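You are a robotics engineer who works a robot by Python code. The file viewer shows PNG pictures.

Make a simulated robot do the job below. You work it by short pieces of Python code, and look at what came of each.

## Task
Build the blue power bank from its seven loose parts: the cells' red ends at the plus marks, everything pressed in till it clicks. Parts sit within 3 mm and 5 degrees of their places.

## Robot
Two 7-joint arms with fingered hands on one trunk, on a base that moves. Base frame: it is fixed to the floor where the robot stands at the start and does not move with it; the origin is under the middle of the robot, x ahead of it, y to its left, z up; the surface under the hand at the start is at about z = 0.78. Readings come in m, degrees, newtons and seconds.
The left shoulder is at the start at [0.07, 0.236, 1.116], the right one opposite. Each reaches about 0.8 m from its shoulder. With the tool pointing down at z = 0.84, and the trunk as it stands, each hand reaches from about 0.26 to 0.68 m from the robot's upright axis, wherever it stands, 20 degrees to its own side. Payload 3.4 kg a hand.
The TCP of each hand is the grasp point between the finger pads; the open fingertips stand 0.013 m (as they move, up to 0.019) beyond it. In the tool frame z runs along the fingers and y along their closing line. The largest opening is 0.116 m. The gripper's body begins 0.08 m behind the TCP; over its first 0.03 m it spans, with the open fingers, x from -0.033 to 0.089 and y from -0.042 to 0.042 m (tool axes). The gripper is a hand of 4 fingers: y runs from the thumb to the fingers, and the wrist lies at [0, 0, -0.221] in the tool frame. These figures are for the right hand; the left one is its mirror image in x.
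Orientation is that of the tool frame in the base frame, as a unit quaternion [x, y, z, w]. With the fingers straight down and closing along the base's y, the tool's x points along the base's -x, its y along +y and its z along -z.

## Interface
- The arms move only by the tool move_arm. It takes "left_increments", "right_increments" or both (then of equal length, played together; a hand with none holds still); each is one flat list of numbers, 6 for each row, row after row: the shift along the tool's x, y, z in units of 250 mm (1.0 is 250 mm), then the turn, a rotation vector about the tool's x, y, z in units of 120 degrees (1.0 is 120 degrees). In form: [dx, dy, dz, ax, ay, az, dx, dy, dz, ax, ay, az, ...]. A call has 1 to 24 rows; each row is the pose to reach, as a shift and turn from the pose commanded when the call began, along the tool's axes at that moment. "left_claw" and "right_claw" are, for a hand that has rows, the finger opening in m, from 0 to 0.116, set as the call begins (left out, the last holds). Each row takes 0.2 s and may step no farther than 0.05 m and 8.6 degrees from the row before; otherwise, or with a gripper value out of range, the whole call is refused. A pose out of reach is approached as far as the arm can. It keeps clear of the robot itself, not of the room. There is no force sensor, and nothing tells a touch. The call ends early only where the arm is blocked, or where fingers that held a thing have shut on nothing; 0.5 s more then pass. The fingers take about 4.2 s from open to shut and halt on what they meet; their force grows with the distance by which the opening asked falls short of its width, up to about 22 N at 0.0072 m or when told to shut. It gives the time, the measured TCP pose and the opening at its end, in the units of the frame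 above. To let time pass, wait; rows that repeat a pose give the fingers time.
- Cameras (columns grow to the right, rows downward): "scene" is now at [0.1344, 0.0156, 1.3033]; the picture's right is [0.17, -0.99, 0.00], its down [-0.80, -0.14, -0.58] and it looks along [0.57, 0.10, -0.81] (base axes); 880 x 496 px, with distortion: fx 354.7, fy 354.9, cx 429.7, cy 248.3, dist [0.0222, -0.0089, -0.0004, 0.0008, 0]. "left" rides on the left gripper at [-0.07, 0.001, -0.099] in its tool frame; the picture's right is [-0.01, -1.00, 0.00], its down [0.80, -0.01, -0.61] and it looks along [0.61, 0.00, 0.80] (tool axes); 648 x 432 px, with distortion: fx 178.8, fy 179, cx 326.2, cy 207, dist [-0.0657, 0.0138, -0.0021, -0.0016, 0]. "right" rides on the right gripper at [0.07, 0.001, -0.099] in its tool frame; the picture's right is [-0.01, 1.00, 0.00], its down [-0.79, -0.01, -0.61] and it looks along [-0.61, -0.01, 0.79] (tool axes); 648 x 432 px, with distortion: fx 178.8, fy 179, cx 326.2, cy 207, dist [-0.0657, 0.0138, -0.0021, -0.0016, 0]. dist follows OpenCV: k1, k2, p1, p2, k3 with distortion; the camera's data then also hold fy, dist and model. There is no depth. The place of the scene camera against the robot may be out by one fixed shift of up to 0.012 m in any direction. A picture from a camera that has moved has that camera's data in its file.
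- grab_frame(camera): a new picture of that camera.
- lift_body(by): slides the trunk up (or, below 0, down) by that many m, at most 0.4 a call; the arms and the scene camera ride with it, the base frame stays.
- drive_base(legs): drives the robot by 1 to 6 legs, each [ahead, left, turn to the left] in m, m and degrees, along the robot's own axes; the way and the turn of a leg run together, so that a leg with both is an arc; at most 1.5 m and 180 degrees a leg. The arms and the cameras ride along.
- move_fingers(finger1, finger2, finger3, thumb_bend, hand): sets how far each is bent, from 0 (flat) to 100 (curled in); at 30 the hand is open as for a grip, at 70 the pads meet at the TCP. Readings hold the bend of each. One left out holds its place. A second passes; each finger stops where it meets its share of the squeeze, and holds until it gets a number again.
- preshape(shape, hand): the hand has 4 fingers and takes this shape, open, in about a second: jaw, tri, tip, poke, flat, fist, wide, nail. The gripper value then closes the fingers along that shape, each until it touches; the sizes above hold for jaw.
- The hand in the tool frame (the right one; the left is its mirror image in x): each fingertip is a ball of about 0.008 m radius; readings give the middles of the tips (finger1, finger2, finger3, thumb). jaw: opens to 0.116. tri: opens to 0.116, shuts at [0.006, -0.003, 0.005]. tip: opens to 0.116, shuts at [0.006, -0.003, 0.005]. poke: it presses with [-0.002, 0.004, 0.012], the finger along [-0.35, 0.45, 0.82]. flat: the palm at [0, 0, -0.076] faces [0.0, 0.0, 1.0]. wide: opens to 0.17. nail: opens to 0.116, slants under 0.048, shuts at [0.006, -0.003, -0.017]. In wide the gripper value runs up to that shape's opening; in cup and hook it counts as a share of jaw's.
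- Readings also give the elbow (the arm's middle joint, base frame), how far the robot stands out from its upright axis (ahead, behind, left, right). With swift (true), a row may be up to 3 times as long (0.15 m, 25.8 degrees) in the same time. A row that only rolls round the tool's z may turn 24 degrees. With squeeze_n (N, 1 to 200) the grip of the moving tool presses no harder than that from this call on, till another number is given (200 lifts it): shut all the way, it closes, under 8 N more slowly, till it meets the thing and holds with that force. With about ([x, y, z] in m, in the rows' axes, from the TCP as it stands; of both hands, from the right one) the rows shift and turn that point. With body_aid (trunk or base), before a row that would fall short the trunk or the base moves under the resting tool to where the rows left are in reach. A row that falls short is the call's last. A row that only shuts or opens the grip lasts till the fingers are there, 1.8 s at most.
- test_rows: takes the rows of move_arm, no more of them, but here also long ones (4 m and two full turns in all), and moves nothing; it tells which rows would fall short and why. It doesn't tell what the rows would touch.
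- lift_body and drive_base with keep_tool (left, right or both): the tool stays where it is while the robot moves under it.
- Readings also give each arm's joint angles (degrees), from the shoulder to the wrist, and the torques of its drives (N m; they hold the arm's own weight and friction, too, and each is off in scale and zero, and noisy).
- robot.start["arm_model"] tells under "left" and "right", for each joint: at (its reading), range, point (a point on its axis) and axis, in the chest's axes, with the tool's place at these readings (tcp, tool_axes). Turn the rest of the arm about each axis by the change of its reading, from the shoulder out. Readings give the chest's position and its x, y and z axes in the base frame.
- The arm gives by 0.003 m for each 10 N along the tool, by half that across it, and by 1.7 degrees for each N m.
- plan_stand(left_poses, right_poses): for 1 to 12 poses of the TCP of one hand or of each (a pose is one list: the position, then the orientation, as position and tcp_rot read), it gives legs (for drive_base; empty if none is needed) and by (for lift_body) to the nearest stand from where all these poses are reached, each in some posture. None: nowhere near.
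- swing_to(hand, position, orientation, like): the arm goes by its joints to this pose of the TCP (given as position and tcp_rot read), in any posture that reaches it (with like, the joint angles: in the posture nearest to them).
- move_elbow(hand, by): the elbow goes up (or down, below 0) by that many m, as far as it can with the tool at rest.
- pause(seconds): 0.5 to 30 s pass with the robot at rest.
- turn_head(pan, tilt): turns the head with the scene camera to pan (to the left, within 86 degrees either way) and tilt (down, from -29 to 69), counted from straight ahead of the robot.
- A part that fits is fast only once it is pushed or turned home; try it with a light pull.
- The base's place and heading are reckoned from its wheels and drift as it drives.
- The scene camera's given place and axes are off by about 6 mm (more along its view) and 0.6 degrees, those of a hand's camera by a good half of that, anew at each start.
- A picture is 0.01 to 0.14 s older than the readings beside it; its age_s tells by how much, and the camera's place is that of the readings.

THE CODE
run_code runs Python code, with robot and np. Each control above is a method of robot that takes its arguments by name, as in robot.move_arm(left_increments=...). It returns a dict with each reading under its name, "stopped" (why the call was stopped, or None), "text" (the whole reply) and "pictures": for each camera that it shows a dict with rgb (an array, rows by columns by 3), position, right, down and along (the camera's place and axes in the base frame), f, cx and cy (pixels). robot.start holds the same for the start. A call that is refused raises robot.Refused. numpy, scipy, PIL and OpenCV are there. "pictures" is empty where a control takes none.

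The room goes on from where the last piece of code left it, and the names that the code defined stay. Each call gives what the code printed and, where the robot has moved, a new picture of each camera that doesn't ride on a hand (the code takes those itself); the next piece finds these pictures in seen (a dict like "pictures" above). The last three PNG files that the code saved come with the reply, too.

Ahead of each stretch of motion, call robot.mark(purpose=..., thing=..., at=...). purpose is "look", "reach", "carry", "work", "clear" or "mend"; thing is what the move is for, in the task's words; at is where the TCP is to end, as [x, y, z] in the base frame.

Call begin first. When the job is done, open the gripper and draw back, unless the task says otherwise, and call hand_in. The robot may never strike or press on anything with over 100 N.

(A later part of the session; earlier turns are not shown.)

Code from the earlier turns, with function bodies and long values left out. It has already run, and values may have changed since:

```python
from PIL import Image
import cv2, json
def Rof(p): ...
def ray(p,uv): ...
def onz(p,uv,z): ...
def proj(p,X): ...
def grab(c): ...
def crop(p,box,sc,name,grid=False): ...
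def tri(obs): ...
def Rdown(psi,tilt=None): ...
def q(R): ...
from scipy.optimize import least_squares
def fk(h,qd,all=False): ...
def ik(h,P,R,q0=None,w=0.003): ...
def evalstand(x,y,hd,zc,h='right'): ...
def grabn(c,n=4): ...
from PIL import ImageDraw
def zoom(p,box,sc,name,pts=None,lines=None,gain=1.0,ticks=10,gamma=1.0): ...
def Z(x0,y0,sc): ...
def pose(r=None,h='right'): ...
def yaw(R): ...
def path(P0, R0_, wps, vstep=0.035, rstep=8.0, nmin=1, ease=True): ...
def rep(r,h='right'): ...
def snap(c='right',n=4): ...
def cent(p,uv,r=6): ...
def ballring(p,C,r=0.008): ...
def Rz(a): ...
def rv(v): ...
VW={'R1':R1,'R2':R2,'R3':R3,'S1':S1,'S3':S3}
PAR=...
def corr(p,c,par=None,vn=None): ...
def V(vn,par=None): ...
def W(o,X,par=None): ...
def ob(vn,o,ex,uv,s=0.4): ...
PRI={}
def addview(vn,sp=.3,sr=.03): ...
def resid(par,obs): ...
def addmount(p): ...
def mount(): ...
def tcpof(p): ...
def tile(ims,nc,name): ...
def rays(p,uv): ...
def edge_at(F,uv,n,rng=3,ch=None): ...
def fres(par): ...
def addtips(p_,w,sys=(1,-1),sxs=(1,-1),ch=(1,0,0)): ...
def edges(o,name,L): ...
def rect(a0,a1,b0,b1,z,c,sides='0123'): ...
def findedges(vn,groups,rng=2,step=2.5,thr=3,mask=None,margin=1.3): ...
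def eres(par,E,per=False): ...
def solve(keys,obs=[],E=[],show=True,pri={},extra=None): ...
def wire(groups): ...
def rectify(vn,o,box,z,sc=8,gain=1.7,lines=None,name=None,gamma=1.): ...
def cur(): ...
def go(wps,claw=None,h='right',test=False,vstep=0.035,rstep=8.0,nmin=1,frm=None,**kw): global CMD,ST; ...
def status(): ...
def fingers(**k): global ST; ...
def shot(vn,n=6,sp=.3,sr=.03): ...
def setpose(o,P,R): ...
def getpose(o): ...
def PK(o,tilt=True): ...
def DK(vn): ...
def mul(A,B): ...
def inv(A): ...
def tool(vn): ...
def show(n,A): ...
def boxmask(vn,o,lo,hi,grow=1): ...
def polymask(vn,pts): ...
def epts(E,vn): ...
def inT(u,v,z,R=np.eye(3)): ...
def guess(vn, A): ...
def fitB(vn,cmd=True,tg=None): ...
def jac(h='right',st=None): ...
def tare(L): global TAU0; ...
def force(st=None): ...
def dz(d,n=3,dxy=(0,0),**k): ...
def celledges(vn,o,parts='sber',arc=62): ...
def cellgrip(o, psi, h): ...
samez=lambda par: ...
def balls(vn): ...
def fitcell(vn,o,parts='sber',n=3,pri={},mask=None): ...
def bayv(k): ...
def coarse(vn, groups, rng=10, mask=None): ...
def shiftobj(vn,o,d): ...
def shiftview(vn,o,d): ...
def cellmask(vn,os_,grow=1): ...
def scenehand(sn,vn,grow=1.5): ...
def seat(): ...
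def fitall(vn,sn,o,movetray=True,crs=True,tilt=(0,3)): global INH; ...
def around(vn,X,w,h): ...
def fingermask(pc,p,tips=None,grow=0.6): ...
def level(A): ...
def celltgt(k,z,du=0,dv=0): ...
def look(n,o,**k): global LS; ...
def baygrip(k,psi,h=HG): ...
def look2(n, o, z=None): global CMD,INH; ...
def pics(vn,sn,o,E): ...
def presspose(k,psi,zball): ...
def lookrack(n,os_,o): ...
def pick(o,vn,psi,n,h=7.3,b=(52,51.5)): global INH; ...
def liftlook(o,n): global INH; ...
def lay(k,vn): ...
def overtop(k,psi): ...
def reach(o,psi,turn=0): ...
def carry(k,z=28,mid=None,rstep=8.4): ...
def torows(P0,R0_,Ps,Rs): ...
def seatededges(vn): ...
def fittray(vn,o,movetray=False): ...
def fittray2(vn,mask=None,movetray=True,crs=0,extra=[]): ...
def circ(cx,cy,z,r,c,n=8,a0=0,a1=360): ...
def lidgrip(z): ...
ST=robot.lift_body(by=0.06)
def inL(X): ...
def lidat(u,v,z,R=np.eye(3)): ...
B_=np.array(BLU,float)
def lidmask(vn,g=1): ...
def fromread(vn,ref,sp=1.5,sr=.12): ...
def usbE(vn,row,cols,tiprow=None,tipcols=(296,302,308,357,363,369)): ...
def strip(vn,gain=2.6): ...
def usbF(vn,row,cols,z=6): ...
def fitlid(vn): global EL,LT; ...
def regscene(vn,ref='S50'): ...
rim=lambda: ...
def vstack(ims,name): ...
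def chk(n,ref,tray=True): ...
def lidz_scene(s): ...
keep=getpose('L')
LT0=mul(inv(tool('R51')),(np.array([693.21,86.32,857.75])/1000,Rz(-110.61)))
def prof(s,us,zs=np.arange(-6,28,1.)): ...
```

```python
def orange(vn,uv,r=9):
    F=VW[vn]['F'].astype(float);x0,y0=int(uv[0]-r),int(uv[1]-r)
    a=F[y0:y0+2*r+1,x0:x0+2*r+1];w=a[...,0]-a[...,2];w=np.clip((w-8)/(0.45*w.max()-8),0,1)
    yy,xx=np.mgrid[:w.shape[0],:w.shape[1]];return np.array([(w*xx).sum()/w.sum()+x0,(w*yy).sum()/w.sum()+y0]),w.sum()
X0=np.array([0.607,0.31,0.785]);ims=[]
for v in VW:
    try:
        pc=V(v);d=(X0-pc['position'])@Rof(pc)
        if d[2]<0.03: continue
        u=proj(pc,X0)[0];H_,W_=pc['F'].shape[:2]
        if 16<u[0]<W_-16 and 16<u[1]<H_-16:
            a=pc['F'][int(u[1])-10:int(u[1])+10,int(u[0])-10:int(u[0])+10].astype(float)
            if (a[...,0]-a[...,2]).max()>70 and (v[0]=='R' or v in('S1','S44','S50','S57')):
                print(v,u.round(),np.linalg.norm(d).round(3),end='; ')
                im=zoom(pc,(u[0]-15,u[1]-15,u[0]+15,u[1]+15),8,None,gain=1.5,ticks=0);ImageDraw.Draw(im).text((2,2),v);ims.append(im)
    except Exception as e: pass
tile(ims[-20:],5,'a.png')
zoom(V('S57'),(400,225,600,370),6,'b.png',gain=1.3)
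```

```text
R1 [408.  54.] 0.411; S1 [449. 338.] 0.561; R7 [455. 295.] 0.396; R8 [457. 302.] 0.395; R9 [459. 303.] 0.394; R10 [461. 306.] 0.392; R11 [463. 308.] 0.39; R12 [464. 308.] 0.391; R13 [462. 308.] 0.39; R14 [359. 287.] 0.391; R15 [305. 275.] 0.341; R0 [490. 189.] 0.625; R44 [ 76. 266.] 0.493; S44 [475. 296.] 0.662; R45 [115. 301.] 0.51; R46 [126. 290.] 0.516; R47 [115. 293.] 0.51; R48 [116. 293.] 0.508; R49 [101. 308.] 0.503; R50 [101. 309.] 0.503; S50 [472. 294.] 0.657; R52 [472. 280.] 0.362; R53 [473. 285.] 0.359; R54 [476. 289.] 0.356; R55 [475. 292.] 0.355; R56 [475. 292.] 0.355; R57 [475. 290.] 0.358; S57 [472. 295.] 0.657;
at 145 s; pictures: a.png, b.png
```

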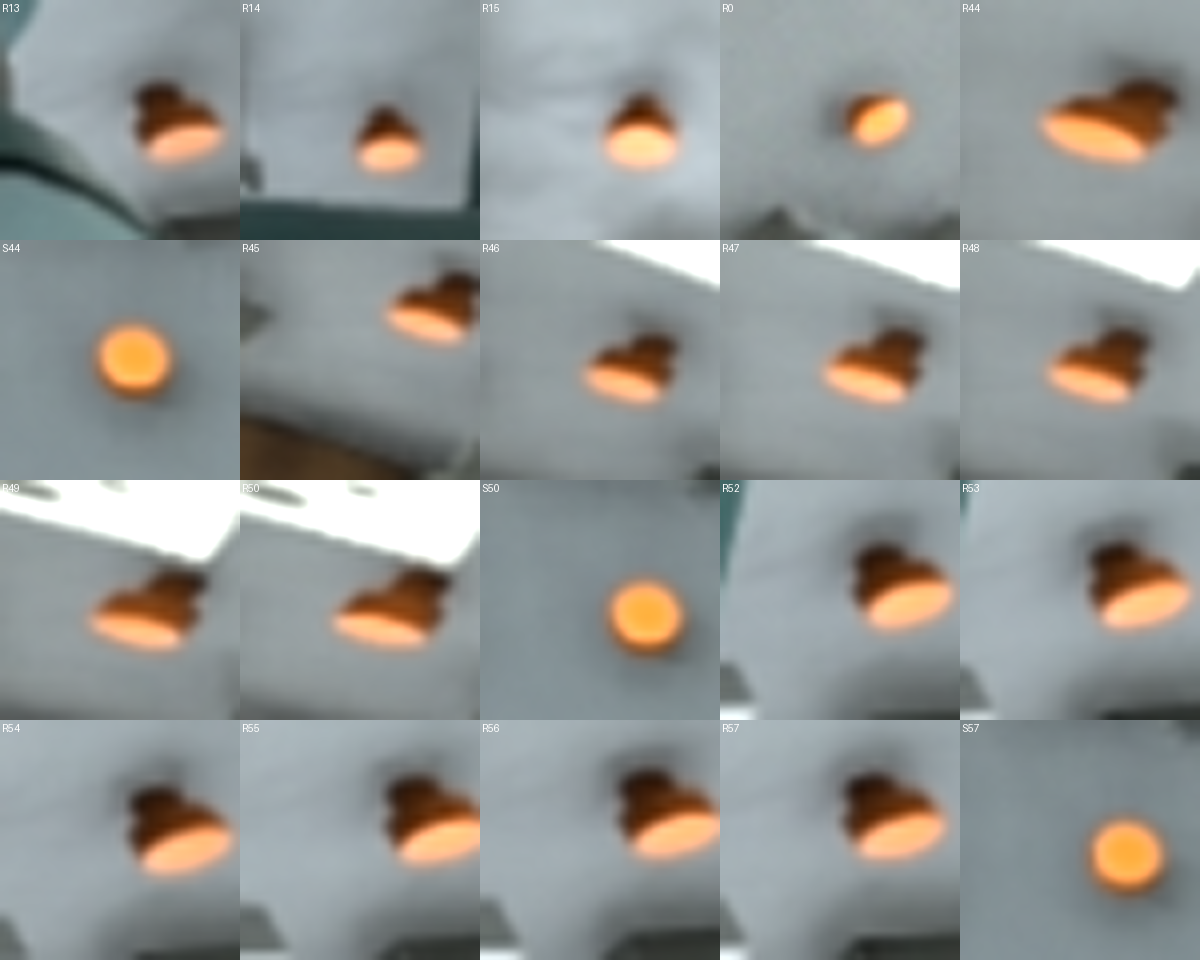

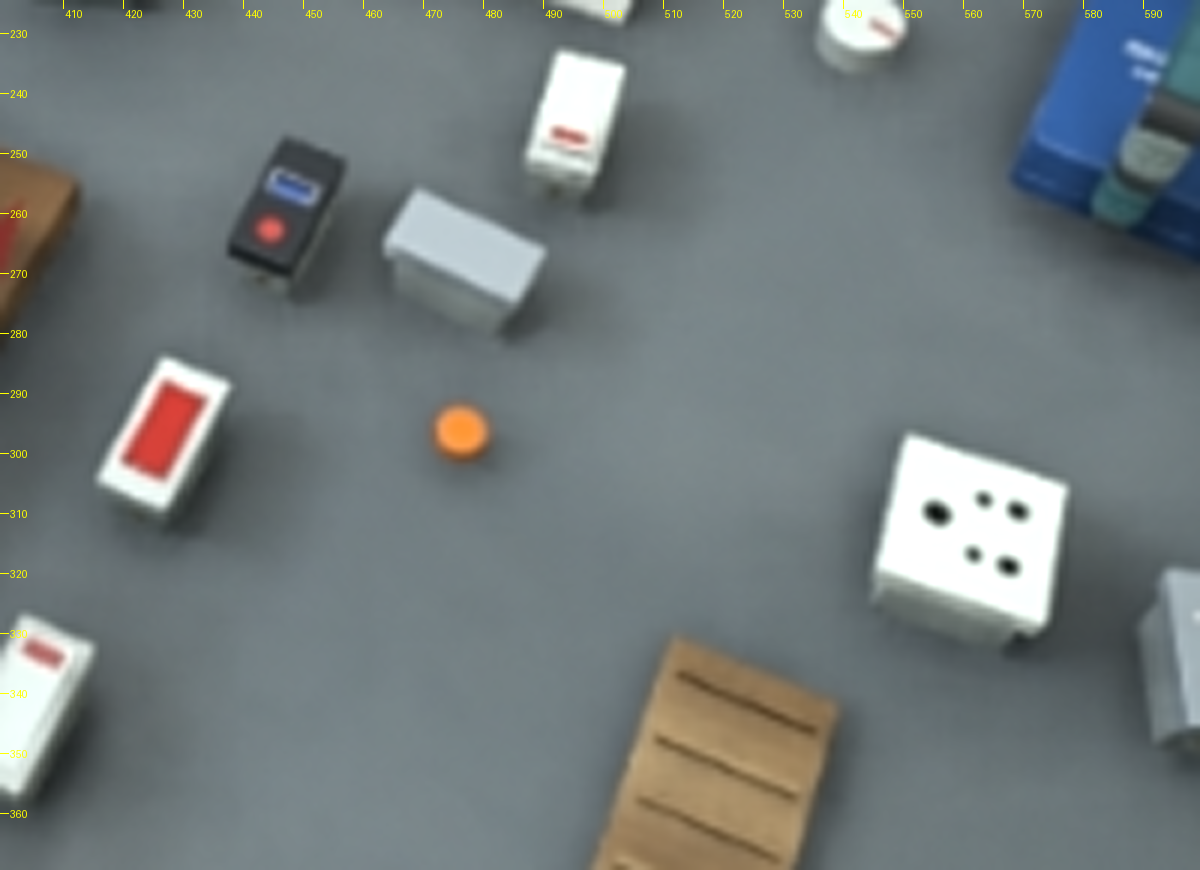

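```python
from scipy.ndimage import gaussian_filter
def subrays(pc,box,ss):
    x0,y0,x1,y1=box;xx,yy=np.meshgrid(x0-.5+(np.arange((x1-x0)*ss)+.5)/ss,y0-.5+(np.arange((y1-y0)*ss)+.5)/ss);return xx,yy
def cover(poly,xx,yy,s):
    # soft coverage of a convex polygon
    h=cv2.convexHull(poly.astype(np.float32),returnPoints=False)[:,0];p=poly[h];q=np.roll(p,-1,0);n=np.c_[(q-p)[:,1],-(q-p)[:,0]];n/=np.linalg.norm(n,axis=1)[:,None]+1e-12
    n*=np.sign(((p-p.mean(0))*n).sum(1))[:,None]
    d=np.max(xx[...,None]*n[:,0]+yy[...,None]*n[:,1]-(p*n).sum(1),-1);return np.clip(.5-d*s,0,1)
tt=np.linspace(0,2*np.pi,33)[:-1]
def ring(r,z): return np.c_[r*np.cos(tt),r*np.sin(tt),np.full(len(tt),z)]
PAR.update(Nx=607.,Ny=305.,Nz=794.,Na=0.,Nr0=0.,Nr1=0.,NR=7.5,NH=7.,NS=4.,NL=7.5)
def btnres(vn,par,box,ss=2,blur=.7,mask=None,img=False):
    pc=V(vn,par);xx,yy=subrays(pc,box,ss);P_=lambda X:proj(pc,W('N',X,par))
    top=cover(P_(ring(par['NR'],0)),xx,yy,ss);cap=cover(P_(np.r_[ring(par['NR'],0),ring(par['NR'],-par['NH'])]),xx,yy,ss)
    st=cover(P_(np.r_[ring(par['NS'],-par['NH']+1),ring(par['NS'],-par['NH']-par['NL'])]),xx,yy,ss)
    al=np.maximum(cap,st);Ls=[top,cap-top,al-cap,1-al]
    Ls=[gaussian_filter(l.reshape(l.shape[0]//ss,ss,-1,ss).mean((1,3)),blur,mode='nearest') for l in Ls]
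    F=pc['F'][box[1]:box[3],box[0]:box[2]].astype(float);Y=F[...,0]-F[...,2]*.9
    ok=np.ones(Y.shape,bool) if mask is None else mask[box[1]:box[3],box[0]:box[2]]==0
    A=np.stack([l[ok] for l in Ls],1);c=np.linalg.lstsq(A,Y[ok],rcond=None)[0]
    return (A@c-Y[ok])/8
BX={}
for v in['R46','R47','R49','R52','R53','R54','S50','S53']:
    u=proj(V(v),W('N',[0,0,-5]))[0];u,_=orange(v,u,12);BX[v]=(int(u[0]-13),int(u[1]-12),int(u[0]+14),int(u[1]+11))
keys=['Nx','Ny','Nz','NR','NH','NS','NL'];vs=list(BX)
def f(x):
    par=dict(PAR);par.update(zip(keys,x));out=[]
    for i,v in enumerate(vs):
        for j in range(3): par[v+'d%d'%j]=PAR[v+'d%d'%j]+x[7+3*i+j]
        out.append(btnres(v,par,BX[v]))
    return np.r_[np.concatenate(out),x[7:]/1.0]
print(tri([(V(v),orange(v,(np.mean(BX[v][0::2]),np.mean(BX[v][1::2])),12)[0]) for v in vs]))
X_=tri([(V(v),orange(v,(np.mean(BX[v][0::2]),np.mean(BX[v][1::2])),12)[0]) for v in vs])[0]*1000
s=least_squares(f,np.r_[X_+[0,0,3],7.5,7,4,7.5,np.zeros(3*len(vs))],diff_step=None,max_nfev=30)
PAR.update(zip(keys,map(float,s.x[:7])));print(dict(zip(keys,s.x.round(2))),s.x[7:].reshape(-1,3).round(1))
N0=W('N',[0,0,0])
for nm,z,L in[('gray',.808,[(463.5,265.5),(485,275),(490.5,265.5)]),('white/red',.808,[(438,288),(426,309)]),('rack',.79,[(511.5,330.5),(539,342),(500,365)]),('socket',.808,[(551,296.5),(546,319)])]:
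    print(nm,[((onz(V('S57'),u,z)-N0)[:2]*1000).round() for u in L])
```

```text
(array([0.6014, 0.3016, 0.7883]), [array([-0.8,  0.4]), array([-1.1,  0.1]), array([-0.6,  0.6]), array([-0.5, -0.1]), array([-0.3,  0.3]), array([-0.7, -0.2]), array([0. , 1.1]), array([0.1, 1.1])])
{'Nx': np.float64(601.2), 'Ny': np.float64(302.21), 'Nz': np.float64(790.59), 'NR': np.float64(7.5), 'NH': np.float64(3.66), 'NS': np.float64(5.14), 'NL': np.float64(5.34)} [[-0.2  0.2 -0.7]
 [-0.5 -0.2 -0.8]
 [ 0.6  0.2 -0.7]
 [-0.5  0.2 -0. ]
 [-0.2  0.7  0. ]
 [-0.6  0.2  0.2]
 [-0.4  1.6  0.2]
 [-0.3  1.6  0.5]]
gray [array([52., 30.]), array([ 38., -11.]), array([ 60., -19.])]
white/red [array([-2., 69.]), array([-46.,  84.])]
rack [array([-53., -64.]), array([ -66., -110.]), array([-115.,  -48.])]
socket [array([  13., -127.]), array([ -31., -118.])]
at 145 s; pictures: none, as the robot has not moved
```

```python
PB=np.array([-0.019,0,0.0047])   # point between the far pair's tip centres
def pinchat(X,psi): R=Rdown(psi);return np.array(X)-R@PB,R
HB=pinchat(N0+[0,0,0.042],40)
robot.mark(purpose='carry',thing='power bank (set down after the pull)',at=(CMD[0]+[0,0,-.004]).tolist())
dz(-4.0,2);force()
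def rows_go(L,claw=None,**kw):
    global ST,CMD
    a={'right_increments':torows(CMD[0],CMD[1],np.array([l[0] for l in L]),np.array([l[1] for l in L]))}
    if claw is not None: a['right_claw']=claw
    ST=robot.move_arm(**a,**kw);CMD=L[-1];print(ST['stopped']);status()
P,R=CMD
robot.mark(purpose='clear',thing='lid of the power bank',at=(P+[0,0,.04]).tolist())
rows_go([(P,R),(P+[0,0,.012],R),(P+[0,0,.03],R),(P+[-.002,.004,.042],R)],claw=0.116)
mid=(CMD[0]+HB[0])/2;mid[2]=0.868
wps=[(mid,Rdown(56)),(HB[0]+[0.003,-0.008,0.014],Rdown(41)),HB]
go(wps+[pinchat(N0,40)],frm=CMD,test=True)
robot.mark(purpose='reach',thing='orange button of the power bank',at=pinchat(N0,40)[0].tolist())
go(wps,claw=0.026,frm=CMD,vstep=0.027)
shot('R58');shot('S58');PRI.update(guess('R58',CMD))
s=VW['R58']['st'];print(s['time_s'],s['right_width'],s['right_bend'],s['right_fingertips'])
def btnwire(): return [W('N',np.r_[r,r[:1]]) for r in(ring(PAR['NR'],0),ring(PAR['NR'],-PAR['NH']),ring(PAR['NS'],-PAR['NH']-PAR['NL']))]
zoom(V('R58'),(130,50,520,310),3,'a.png',gain=1.5,lines=btnwire()+balls('R58'))
zoom(V('S58'),(420,190,660,350),5,'b.png',gain=1.4)
```

```text
t 145.4 P [755.2  74.9 805.6] yaw 70.35 err mm [0.1 3.8 2.3] deg [-0.31  0.05 -0.26] w 0.0909 bend [38.0, 38.0, 39.0, 40.0] 
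  q [66.7, 27.1, -72.7, 49.5, -109.9, 80.7, 40.2] tau [15.12, 0.94, 5.07, 2.48, -0.06, 0.04, 0.23]
force on hand [ 5.2  0.5 -4.9] fz only -1.3 dtau [0.73 0.42 0.15 0.31 0.05 0.03 0.03]
None
t 147.6 P [753.5  78.8 846.7] yaw 70.32 err mm [0.5 3.7 1.5] deg [-0.13  0.15 -0.22] w 0.1162 bend [30.0, 29.0, 29.0, 29.0] 
  q [69.6, 29.8, -71.9, 55.8, -109.0, 85.7, 43.3] tau [14.99, 0.09, 5.21, 1.85, -0.03, 0.11, 0.16]
11 rows: every row is in reach
right fingertips at the last pose, as now bent (base frame): [[0.531, 0.331, 0.793], [0.56, 0.356, 0.793], [0.646, 0.254, 0.793], [0.617, 0.229, 0.793]]
t 150.5 P [587.  292.8 842. ] yaw 40.33 err mm [0.3 2.8 4.7] deg [-0.14  0.28 -0.33] w 0.025 bend [61.0, 61.0, 61.0, 61.0] 
  q [59.8, 22.3, -75.5, 96.8, -117.2, 94.9, 119.1] tau [11.2, -0.86, 5.87, 3.14, -0.11, -0.01, 0.2]
150.5 0.025 [61.0, 61.0, 61.0, 61.0] [[0.0187, 0.021, 0.0045], [-0.0188, 0.0208, 0.0049], [-0.0193, -0.0214, 0.0047], [0.0196, -0.0209, 0.0056]]
at 151 s; pictures: scene, a.png, b.png
```

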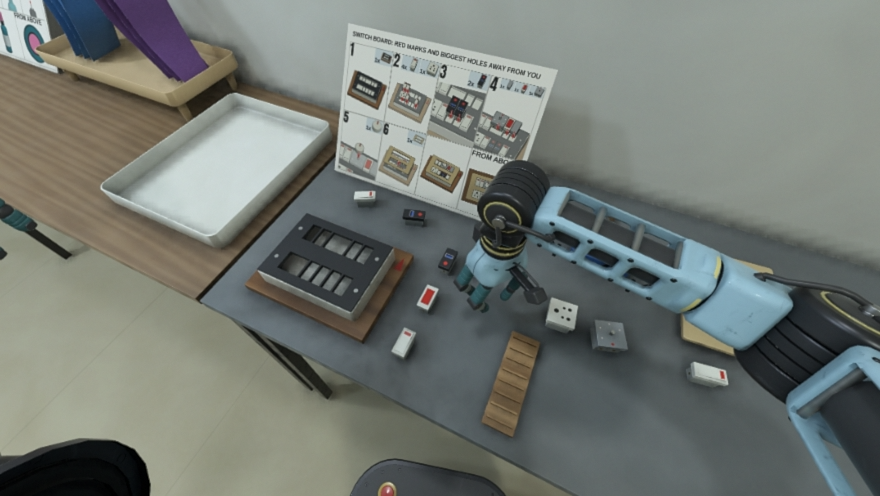

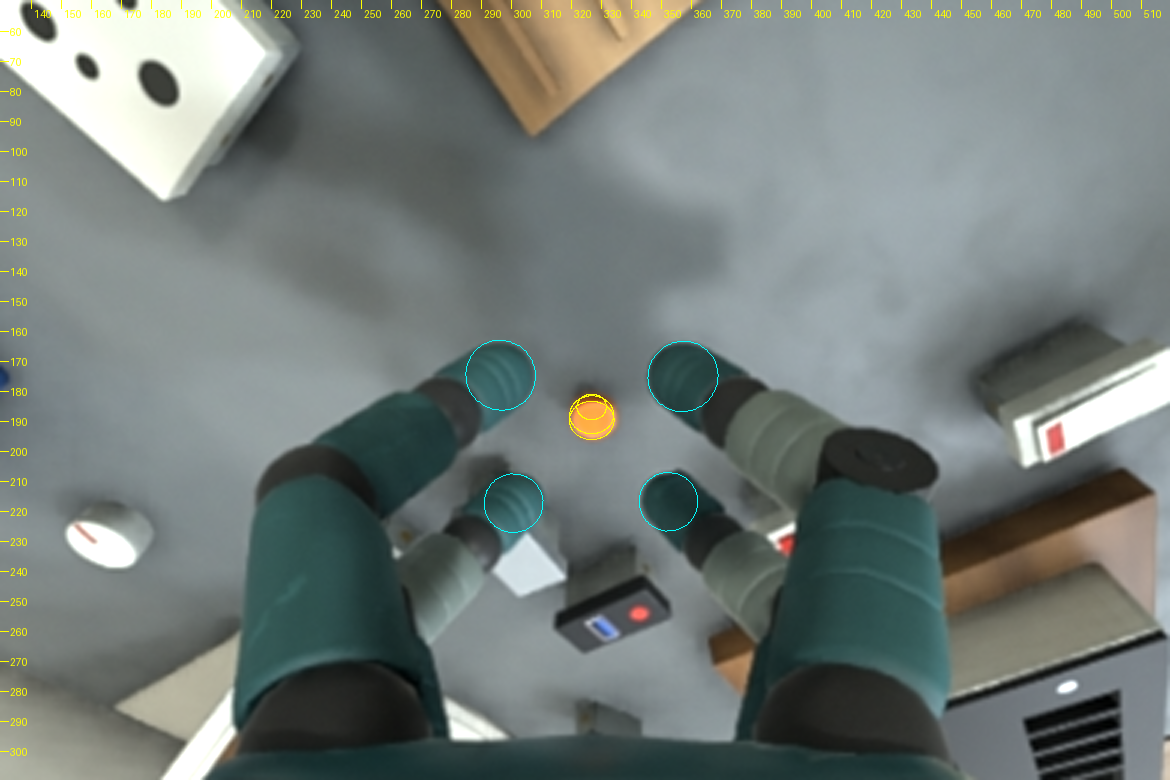

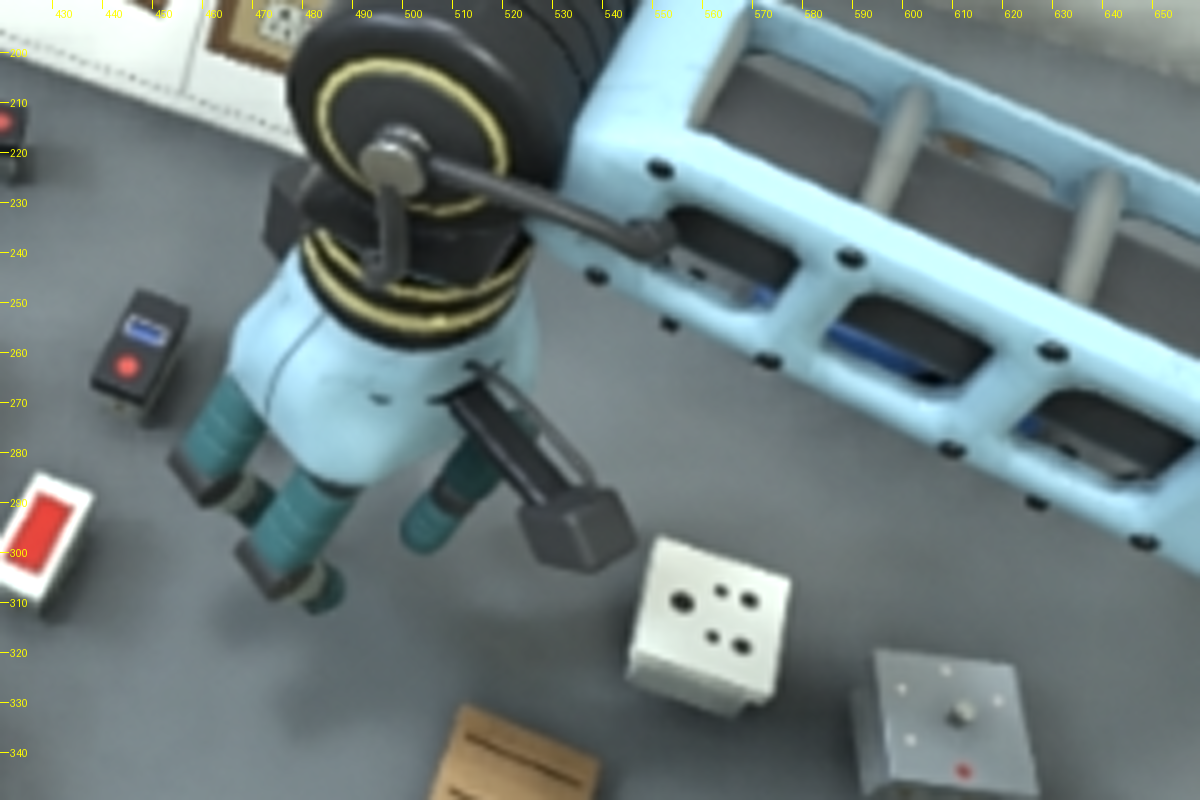

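```python
FE={'hole':((555.5,309.5),(182.5,77)),'knob':((542.5,227.5),(163,230.5)),'dot':((444,262),(343,254)),'rack':((511.5,330),(307.5,94.5)),'mark':((406.3,332.7),(481.5,196)),'sockc':((550.7,296.3),(184,116)),'gray':((468.3,255.3),(303.5,248.5))}
FX={k:tri([(V('S57'),a),(V('R58'),b)])[0] for k,(a,b) in FE.items()}
print({k:v.round(4) for k,v in FX.items()})
VS=['S57','R58','R51','R52','R54','R46','R49']
ims=[]
for k,X in FX.items():
    for v in VS:
        u=proj(V(v),X)[0];H_,W_=VW[v]['F'].shape[:2]
        if 12<u[0]<W_-12 and 12<u[1]<H_-12:
            im=zoom(V(v),(round(u[0])-11,round(u[1])-11,round(u[0])+12,round(u[1])+12),8,None,gain=1.3,pts=[X],ticks=0);ImageDraw.Draw(im).text((2,2),'%s %s %.1f %.1f'%(k,v,*u),fill='yellow')
        else: im=Image.new('RGB',(184,184))
        ims.append(im)
tile(ims,len(VS),'a.png')
tile([zoom(V('R58'),(310,170,345,205),18,None,gain=g,gamma=ga) for g,ga in((1.2,1),(2.5,.7))],2,'b.png')
```

```text
{'hole': array([0.5878, 0.1695, 0.8086]), 'knob': array([0.7863, 0.18  , 0.786 ]), 'dot': array([0.6532, 0.3692, 0.8074]), 'rack': array([0.5459, 0.2387, 0.7967]), 'mark': array([0.5052, 0.4092, 0.8127]), 'sockc': array([0.6176, 0.1729, 0.7986]), 'gray': array([0.6764, 0.3264, 0.8063])}
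at 151 s; pictures: a.png, b.png
```

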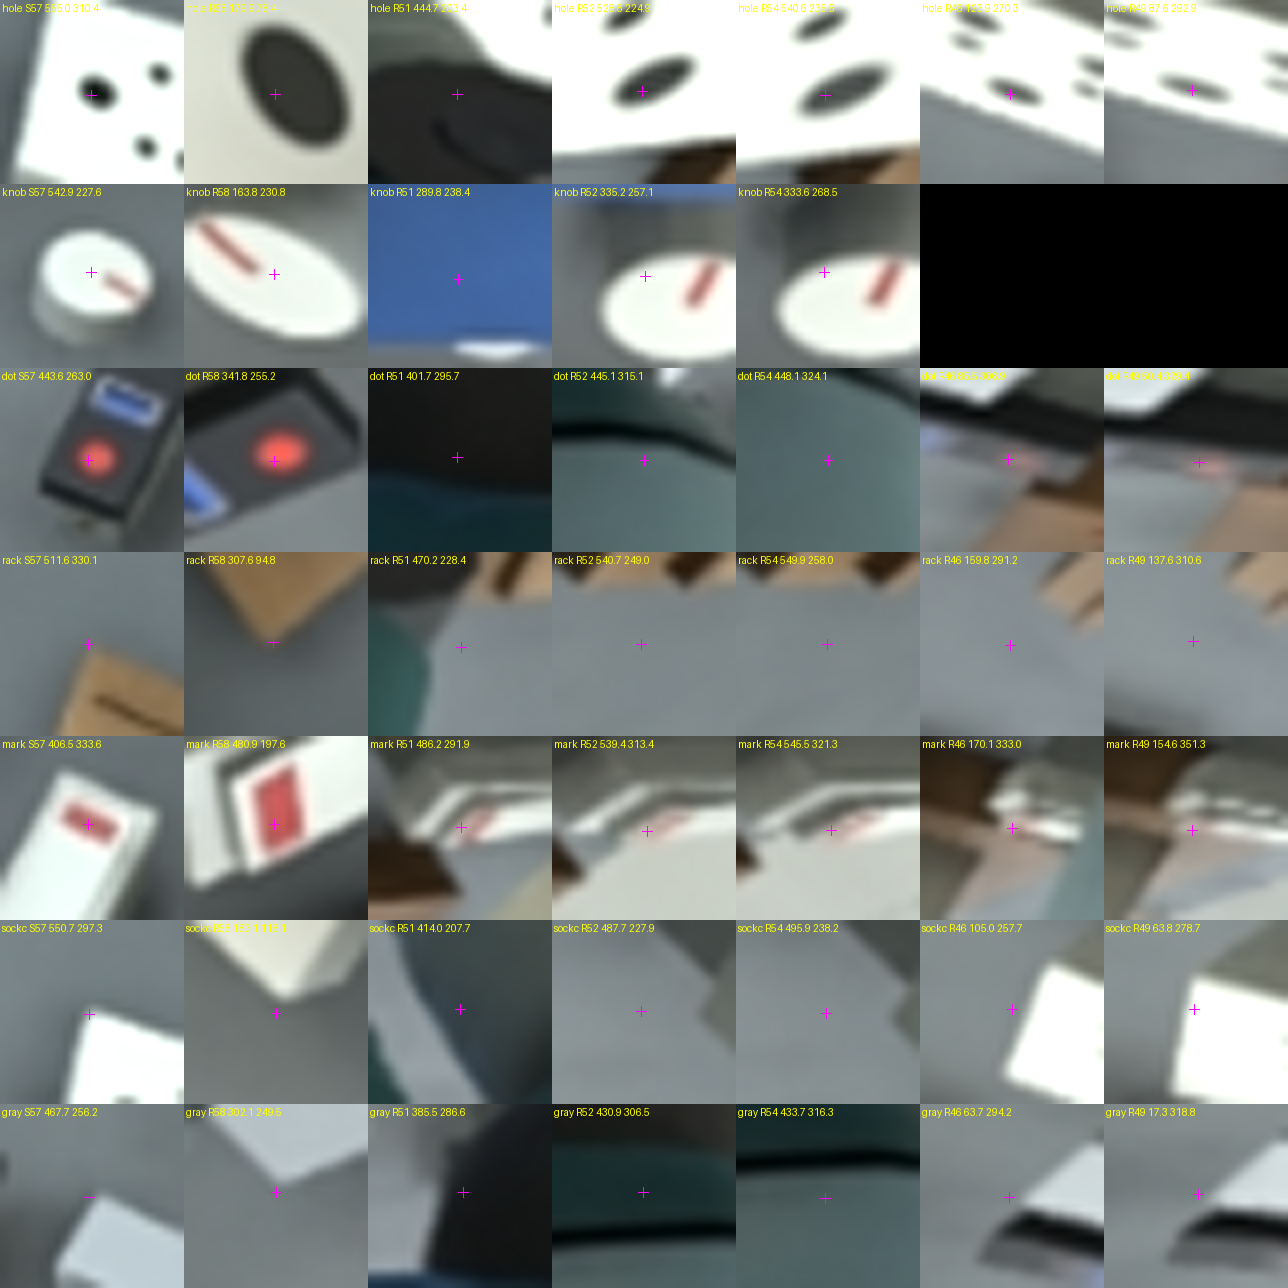

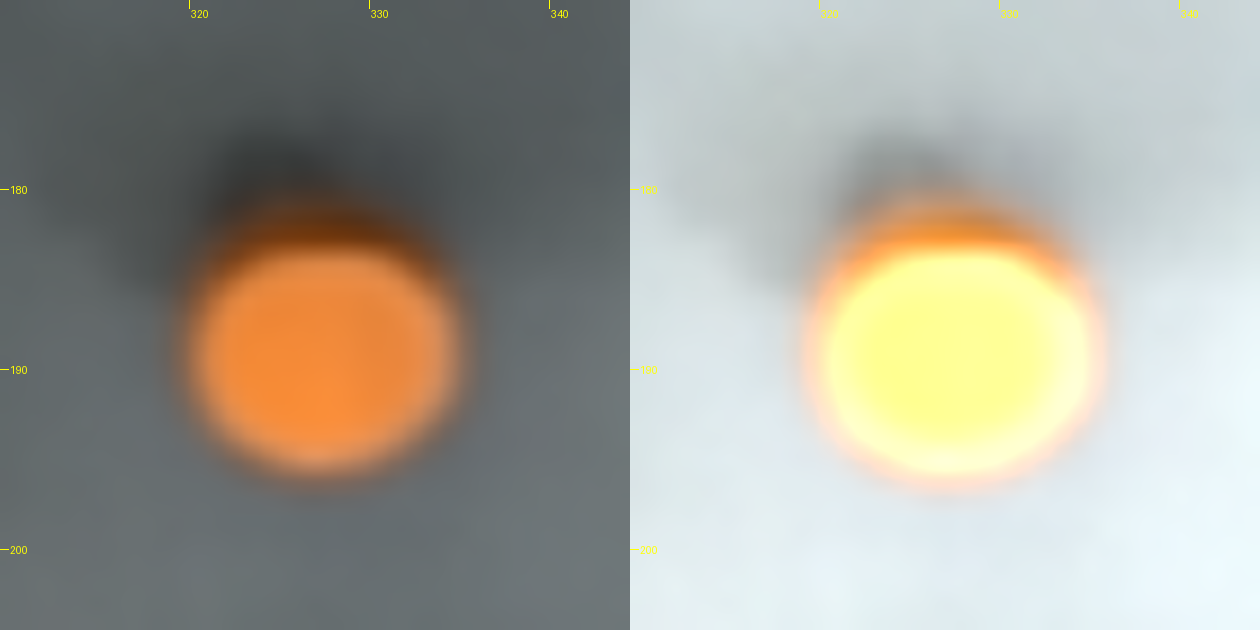

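```python
from scipy import ndimage as ndi
def blob(vn,uv,c,r=14,lo=None,ss=6):
    F=VW[vn]['F'].astype(np.float32);x0,y0=int(round(uv[0]))-r,int(round(uv[1]))-r
    a=cv2.resize(F[y0:y0+2*r+1,x0:x0+2*r+1]@np.array(c,np.float32),None,fx=ss,fy=ss,interpolation=cv2.INTER_CUBIC)
    i,j=int((uv[1]-y0+.5)*ss),int((uv[0]-x0+.5)*ss);w=a[i-ss:i+ss,j-ss:j+ss];k=np.unravel_index(w.argmax(),w.shape);i+=k[0]-ss;j+=k[1]-ss
    hi=a[i,j];bg=np.median(a) if lo is None else lo*hi
    for it in range(2):
        lab,_=ndi.label(a>(hi+bg)/2);m=ndi.binary_fill_holes(lab==lab[i,j])
        if lo is None: bg=np.median(a[ndi.binary_dilation(m,iterations=2*ss)&~ndi.binary_dilation(m,iterations=int(1.3*ss))])
    yy,xx=np.nonzero(m);return np.array([(xx.mean()+.5)/ss-.5+x0,(yy.mean()+.5)/ss-.5+y0]),m.sum()/ss/ss
DRK=(-.3,-.4,-.3);BRT=(.3,.4,.3);RD=(1,-1,0)
seeds={'hole':(DRK,{'S57':(555.6,310),'R58':(183,77),'R52':(531,224),'R54':(543,235),'R46':(126.5,270),'R49':(88,292.7)}),
'knob':(BRT,{'S57':(542,226),'R58':(165,233),'R52':(337,262),'R54':(336,274)}),
'dot':((1,-.3,-.3),{'S57':(444.5,262.7),'R58':(342.5,254)}),
'dot2':(RD,{'R46':(66.5,300.9),'R49':(21.5,330)}),
'mark':((.5,-1,-.3),{'S57':(406.7,333.4),'R58':(481.3,196)}),
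'mark2':(RD,{'R51':(488.7,291.5),'R52':(542,312.5),'R54':(548.3,320.5)}),
'btn':(BRT,{v:proj(V(v),N0)[0] for v in['S57','R58','R52','R54','R46','R49']})}
OB=[]
for k,(c,d) in seeds.items():
    if k=='dot2': continue
    for v,u in d.items():
        try:
            uv_,ar=blob(v,u,(1,.3,0) if k=='btn' else c,r=16 if k=='knob' else 12);OB.append((k.rstrip('2'),v,uv_));print(k,v,uv_.round(2),round(ar,1),end=' | ')
        except Exception as e: print(k,v,e)
def bundle(OB,FX,sig):
    ks=sorted(set(o[0] for o in OB));vs=sorted(set(o[1] for o in OB))
    x0=np.r_[np.concatenate([FX[k]*1000 for k in ks]),np.concatenate([[PAR[q] for q in DK(v)] for v in vs])]
    sd=np.concatenate([[sig[v][0]]*3+[sig[v][1]]*3 for v in vs]);n=3*len(ks)
    def f(x):
        par=dict(PAR)
        for i,v in enumerate(vs): par.update(zip(DK(v),x[n+6*i:n+6*i+6]))
        pcs={v:V(v,par) for v in vs}
        return np.r_[np.concatenate([(proj(pcs[v],x[3*ks.index(k):3*ks.index(k)+3]/1000)[0]-u)/.2 for k,v,u in OB]),(x-x0)[n:]/sd]
    s=least_squares(f,x0,loss='soft_l1',f_scale=1.5);C=np.linalg.pinv(s.jac.T@s.jac)
    return s,C,ks,vs,n,x0
FX['btn']=N0
s,C,ks,vs,n,x0=bundle(OB,FX,{'S57':(5,.4),'R58':(2.5,.15),'R51':(1.5,.15),'R52':(1.5,.15),'R54':(1.5,.15),'R46':(2,.2),'R49':(2,.2)})
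print();print('rms',np.sqrt((s.fun**2).mean()));print(dict(zip(ks,s.x[:n].reshape(-1,3).round(1).tolist())));print(dict(zip(vs,(s.x-x0)[n:].reshape(-1,6).round(2).tolist())))
i=vs.index('R58');PAR.update(zip(DK('R58'),s.x[n+6*i:n+6*i+6]))
Nb=s.x[3*ks.index('btn'):][:3];PAR.update(Nx=Nb[0],Ny=Nb[1],Nz=Nb[2])
J=np.zeros((3,len(s.x)));J[:,3*ks.index('btn'):3*ks.index('btn')+3]=np.eye(3);J[:,n+6*i:n+6*i+3]=-np.eye(3);print('sd',np.sqrt(np.diag(J@C@J.T)))
show('button in tool',mul(inv(tool('R58')),getpose('N')));print(tool('R58')[0],yaw(tool('R58')[1]),tool('R58')[1][:,2])
def fitbtn(vn,keys,mask=None,r=14):
    u=proj(V(vn),W('N',[0,0,-3]))[0];box=(int(u[0]-r),int(u[1]-r),int(u[0]+r+1),int(u[1]+r+1))
    def f(x):
        par=dict(PAR);par.update(zip(keys,x));return btnres(vn,par,box,ss=3,mask=mask)
    s=least_squares(f,[PAR[k] for k in keys],max_nfev=30);return dict(zip(keys,map(float,s.x.round(3))))
print(fitbtn('R58',['Nx','Ny','NR','NH']))
```

```text
hole S57 [555.73 310.09] 11.4 | hole R58 [182.45  77.37] 146.7 | hole R52 [530.24 223.7 ] 34.4 | hole R54 [542.97 234.83] 37.7 | hole R46 [124.43 270.01] 11.2 | hole R49 [ 87.91 292.59] 13.8 | knob S57 [543.32 227.8 ] 109.6 | knob R58 [163.7  231.46] 226.5 | knob R52 [340.64 261.28] 209.5 | knob R54 [339.36 273.19] 212.9 | dot S57 [444.63 262.76] 9.9 | dot R58 [342.65 254.11] 14.6 | mark S57 [406.69 333.41] 15.1 | mark R58 [481.41 195.85] 42.2 | mark2 R51 [488.08 291.73] 11.4 | mark2 R52 [541.44 312.86] 13.2 | mark2 R54 [548.09 320.94] 14.8 | btn S57 [476.33 296.24] 44.8 | btn R58 [327.53 189.46] 132.2 | btn R52 [479.26 280.12] 32.8 | btn R54 [483.96 288.95] 34.0 | btn R46 [127.37 291.67] 19.1 | btn R49 [101.75 310.51] 24.0 | 
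rms 0.3374839044563418
{'btn': [601.3, 302.0, 790.5], 'dot': [650.9, 367.5, 809.2], 'hole': [587.5, 168.1, 809.0], 'knob': [779.9, 181.2, 793.0], 'mark': [503.0, 408.5, 812.6]}
{'R46': [0.03, 0.06, -0.01, -0.05, -0.09, 0.02], 'R49': [0.03, 0.37, 0.35, -0.03, -0.1, 0.06], 'R51': [-0.29, -0.18, 0.37, 0.02, -0.03, -0.0], 'R52': [-0.19, 0.25, 0.04, 0.06, 0.01, 0.07], 'R54': [0.18, -0.2, 0.34, -0.06, -0.08, 0.03], 'R58': [-1.48, 0.68, -2.43, 0.08, 0.15, -0.19], 'S57': [-1.59, 3.44, -1.58, 0.14, 0.07, -0.35]}
sd [2.1536 1.5257 1.8449]
button in tool [-20.06   0.86  49.02] [-139.76    0.06 -179.95]
[0.5866 0.2884 0.8395] 40.24045388549395 [-0.001  -0.0008 -1.    ]
{'Nx': 601.428, 'Ny': 301.848, 'NR': 7.51, 'NH': 5.979}
at 151 s; pictures: none, as the robot has not moved
```

```python
PAR.update(Nx=601.4,Ny=301.9,NH=5.,NL=6.5,NS=4.1);N0=W('N',[0,0,0]);tare(['R58'])
robot.mark(purpose='reach',thing='orange button of the power bank',at=pinchat(N0-[0,0,.0014],40)[0].tolist())
go([pinchat(N0+[0,0,0.0015],40)],frm=tool('R58'),nmin=4);force()
shot('R59');shot('S59');fromread('R59','R58');show('tool vs cmd',mul(inv(CMD),tool('R59')))
show('button in tool (readings)',mul(inv(tool('R59')),getpose('N')))
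for keys in(['Nx','Ny','NR','NH'],['Nx','Ny','Nz','NH']):
    d=fitbtn('R59',keys,r=15);keep={k:PAR[k] for k in d};PAR.update(d);print(d);show('button in tool',mul(inv(tool('R59')),getpose('N')));PAR.update(keep)
vstack([zoom(V('R59'),(270,190,385,240),11,None,gain=1.8,ticks=0),zoom(V('R59'),(270,190,385,240),11,None,gain=1.8,lines=btnwire()+balls('R59'))],'a.png')
zoom(V('S59'),(430,245,550,335),9,'b.png',gain=1.5)
```

```text
t 152.0 P [585.7 295.7 798.6] yaw 39.88 err mm [-1.2  6.   1.9] deg [-0.12  0.27  0.12] w 0.025 bend [61.0, 61.0, 61.0, 61.0] 
  q [56.6, 21.1, -78.4, 92.4, -120.8, 89.8, 118.0] tau [11.97, -1.1, 5.97, 3.35, -0.01, 0.11, 0.2]
force on hand [ 0.2  0.1 -1.2] fz only -1.1 dtau [ 0.77 -0.24  0.1   0.21  0.1   0.12  0.  ]
tool vs cmd [0.17 2.24 0.54] [0.21 0.07 0.02]
button in tool (readings) [-19.19  -2.16   5.64] [-140.21    0.04 -179.94]
{'Nx': 600.935, 'Ny': 302.306, 'NR': 7.369, 'NH': 5.186}
button in tool [-19.09  -1.55   5.64] [-140.21    0.04 -179.94]
{'Nx': 602.234, 'Ny': 303.352, 'Nz': 788.505, 'NH': 5.35}
button in tool [-20.76  -1.58   7.61] [-140.21    0.04 -179.94]
at 152 s; pictures: scene, a.png, b.png
```

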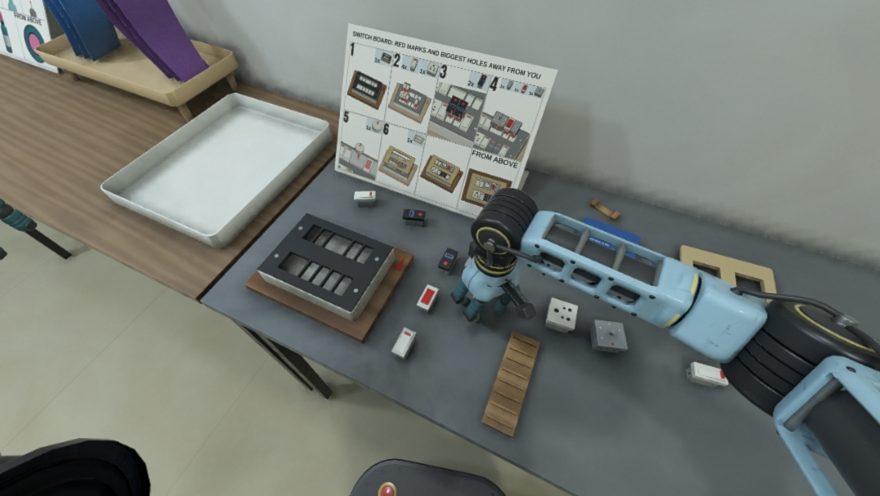

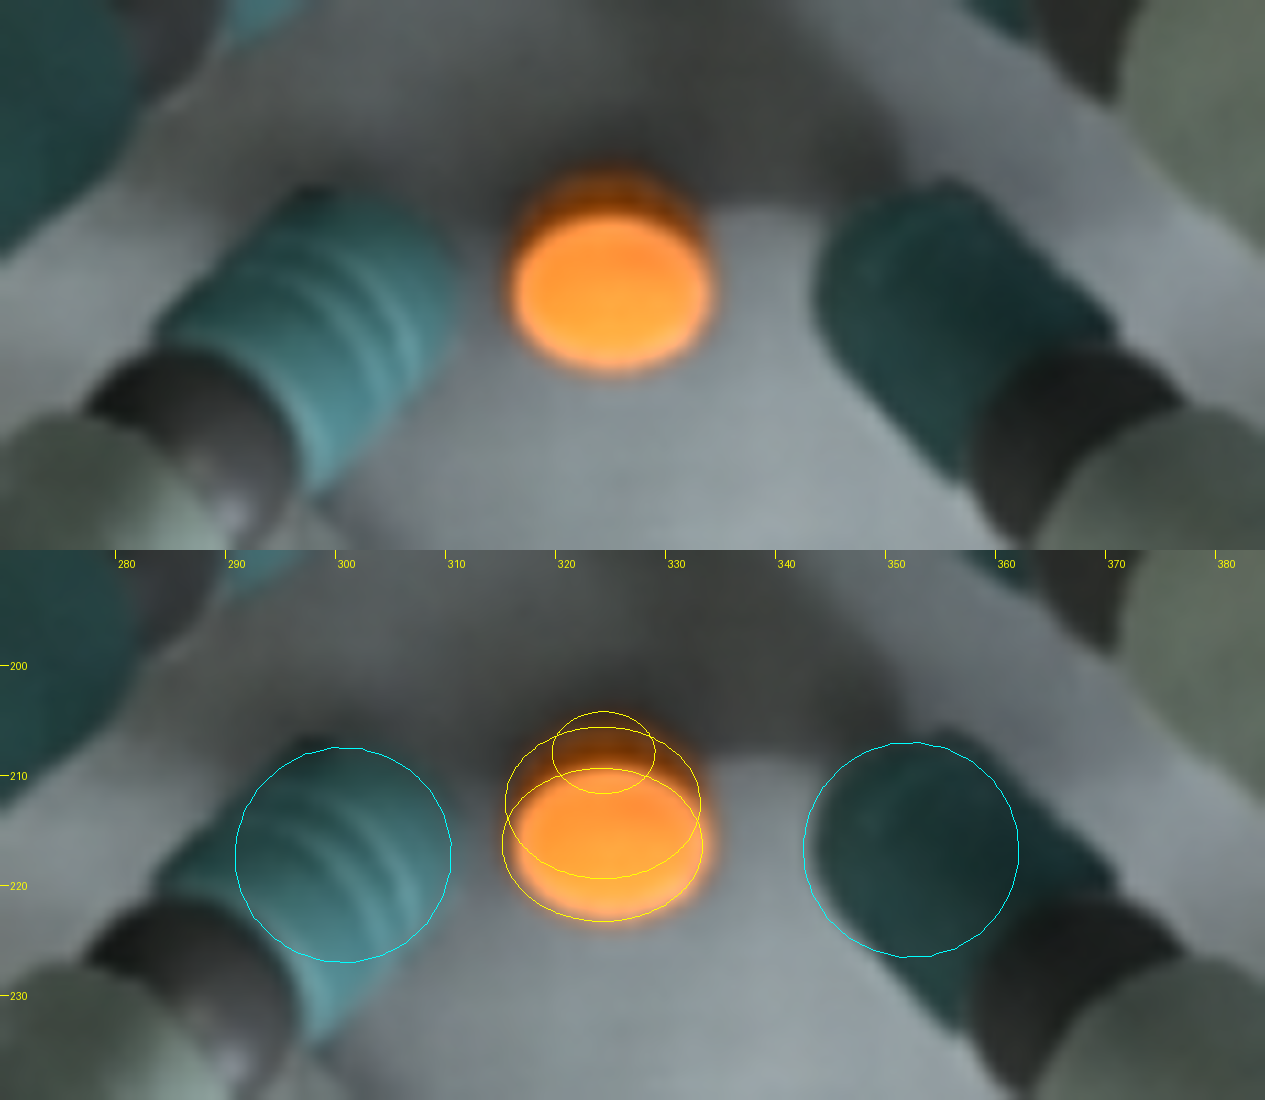

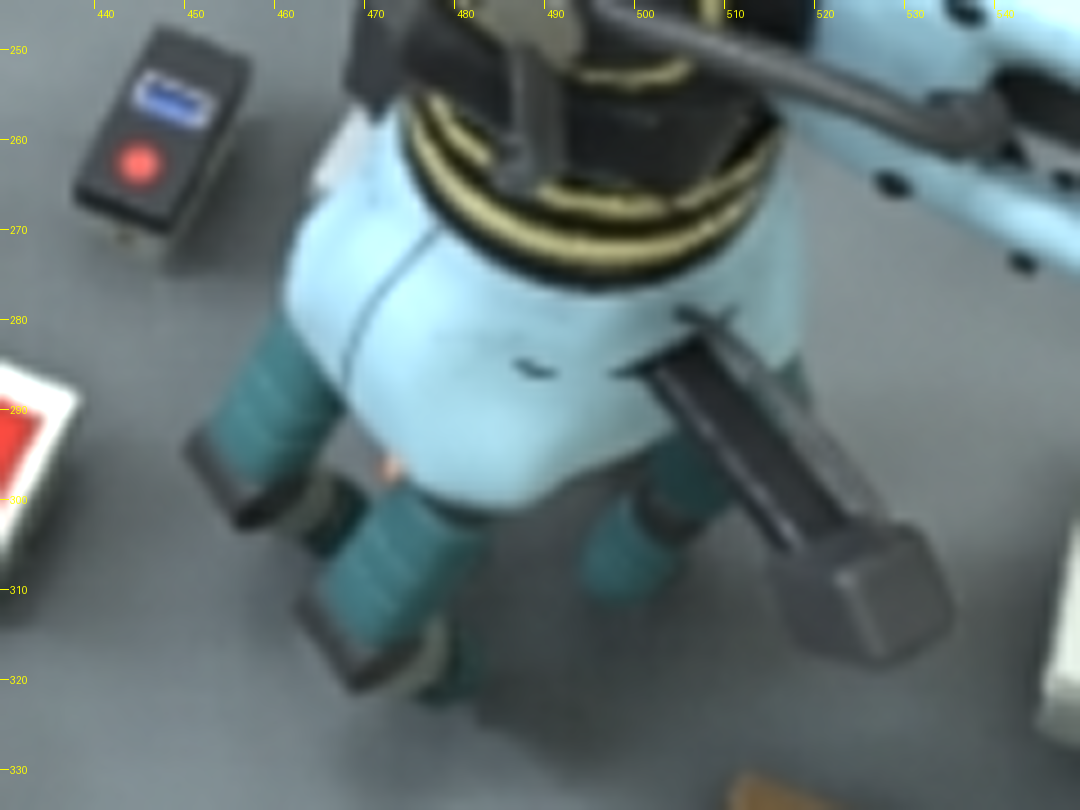

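```python
P,R=CMD
go([(P+R@np.array([-0.0003,-0.0015,0.0029]),R)],frm=CMD,nmin=2,squeeze_n=12);force()
shot('R60');fromread('R60','R59');show('step',mul(inv(tool('R59')),tool('R60')))
setpose('N',*mul(tool('R60'),(np.array([-.019,0,.0031]),np.diag([1.,-1,-1]))))
PAR.update(NR=7.4,NH=5.2)
d=fitbtn('R60',['Nx','Ny','NR','NH'],r=15);print(d);PAR.update(Nx=d['Nx'],Ny=d['Ny']);show('button in tool',mul(inv(tool('R60')),getpose('N')))
vstack([zoom(V('R60'),(270,190,385,240),11,None,gain=1.8,ticks=0),zoom(V('R60'),(270,190,385,240),11,None,gain=1.8,lines=btnwire()+balls('R60'))],'a.png')
```

```text
t 152.8 P [587.2 294.5 794.2] yaw 39.83 err mm [-0.8  5.8  0.4] deg [-0.1   0.27  0.17] w 0.025 bend [61.0, 61.0, 61.0, 61.0] 
  q [56.4, 21.1, -78.5, 91.9, -121.0, 89.4, 117.5] tau [11.15, -1.13, 5.68, 3.01, -0.07, 0.0, 0.17]
force on hand [-0.7 -1.   1.4] fz only 0.5 dtau [-0.05 -0.27 -0.19 -0.13  0.04  0.01 -0.03]
step [-0.46 -1.9   4.4 ] [ 0.05 -0.    0.02]
{'Nx': 601.158, 'Ny': 303.033, 'NR': 7.194, 'NH': 5.367}
button in tool [-19.27   0.77   3.1 ] [  -0.    0. -180.]
at 153 s; pictures: scene, a.png
```

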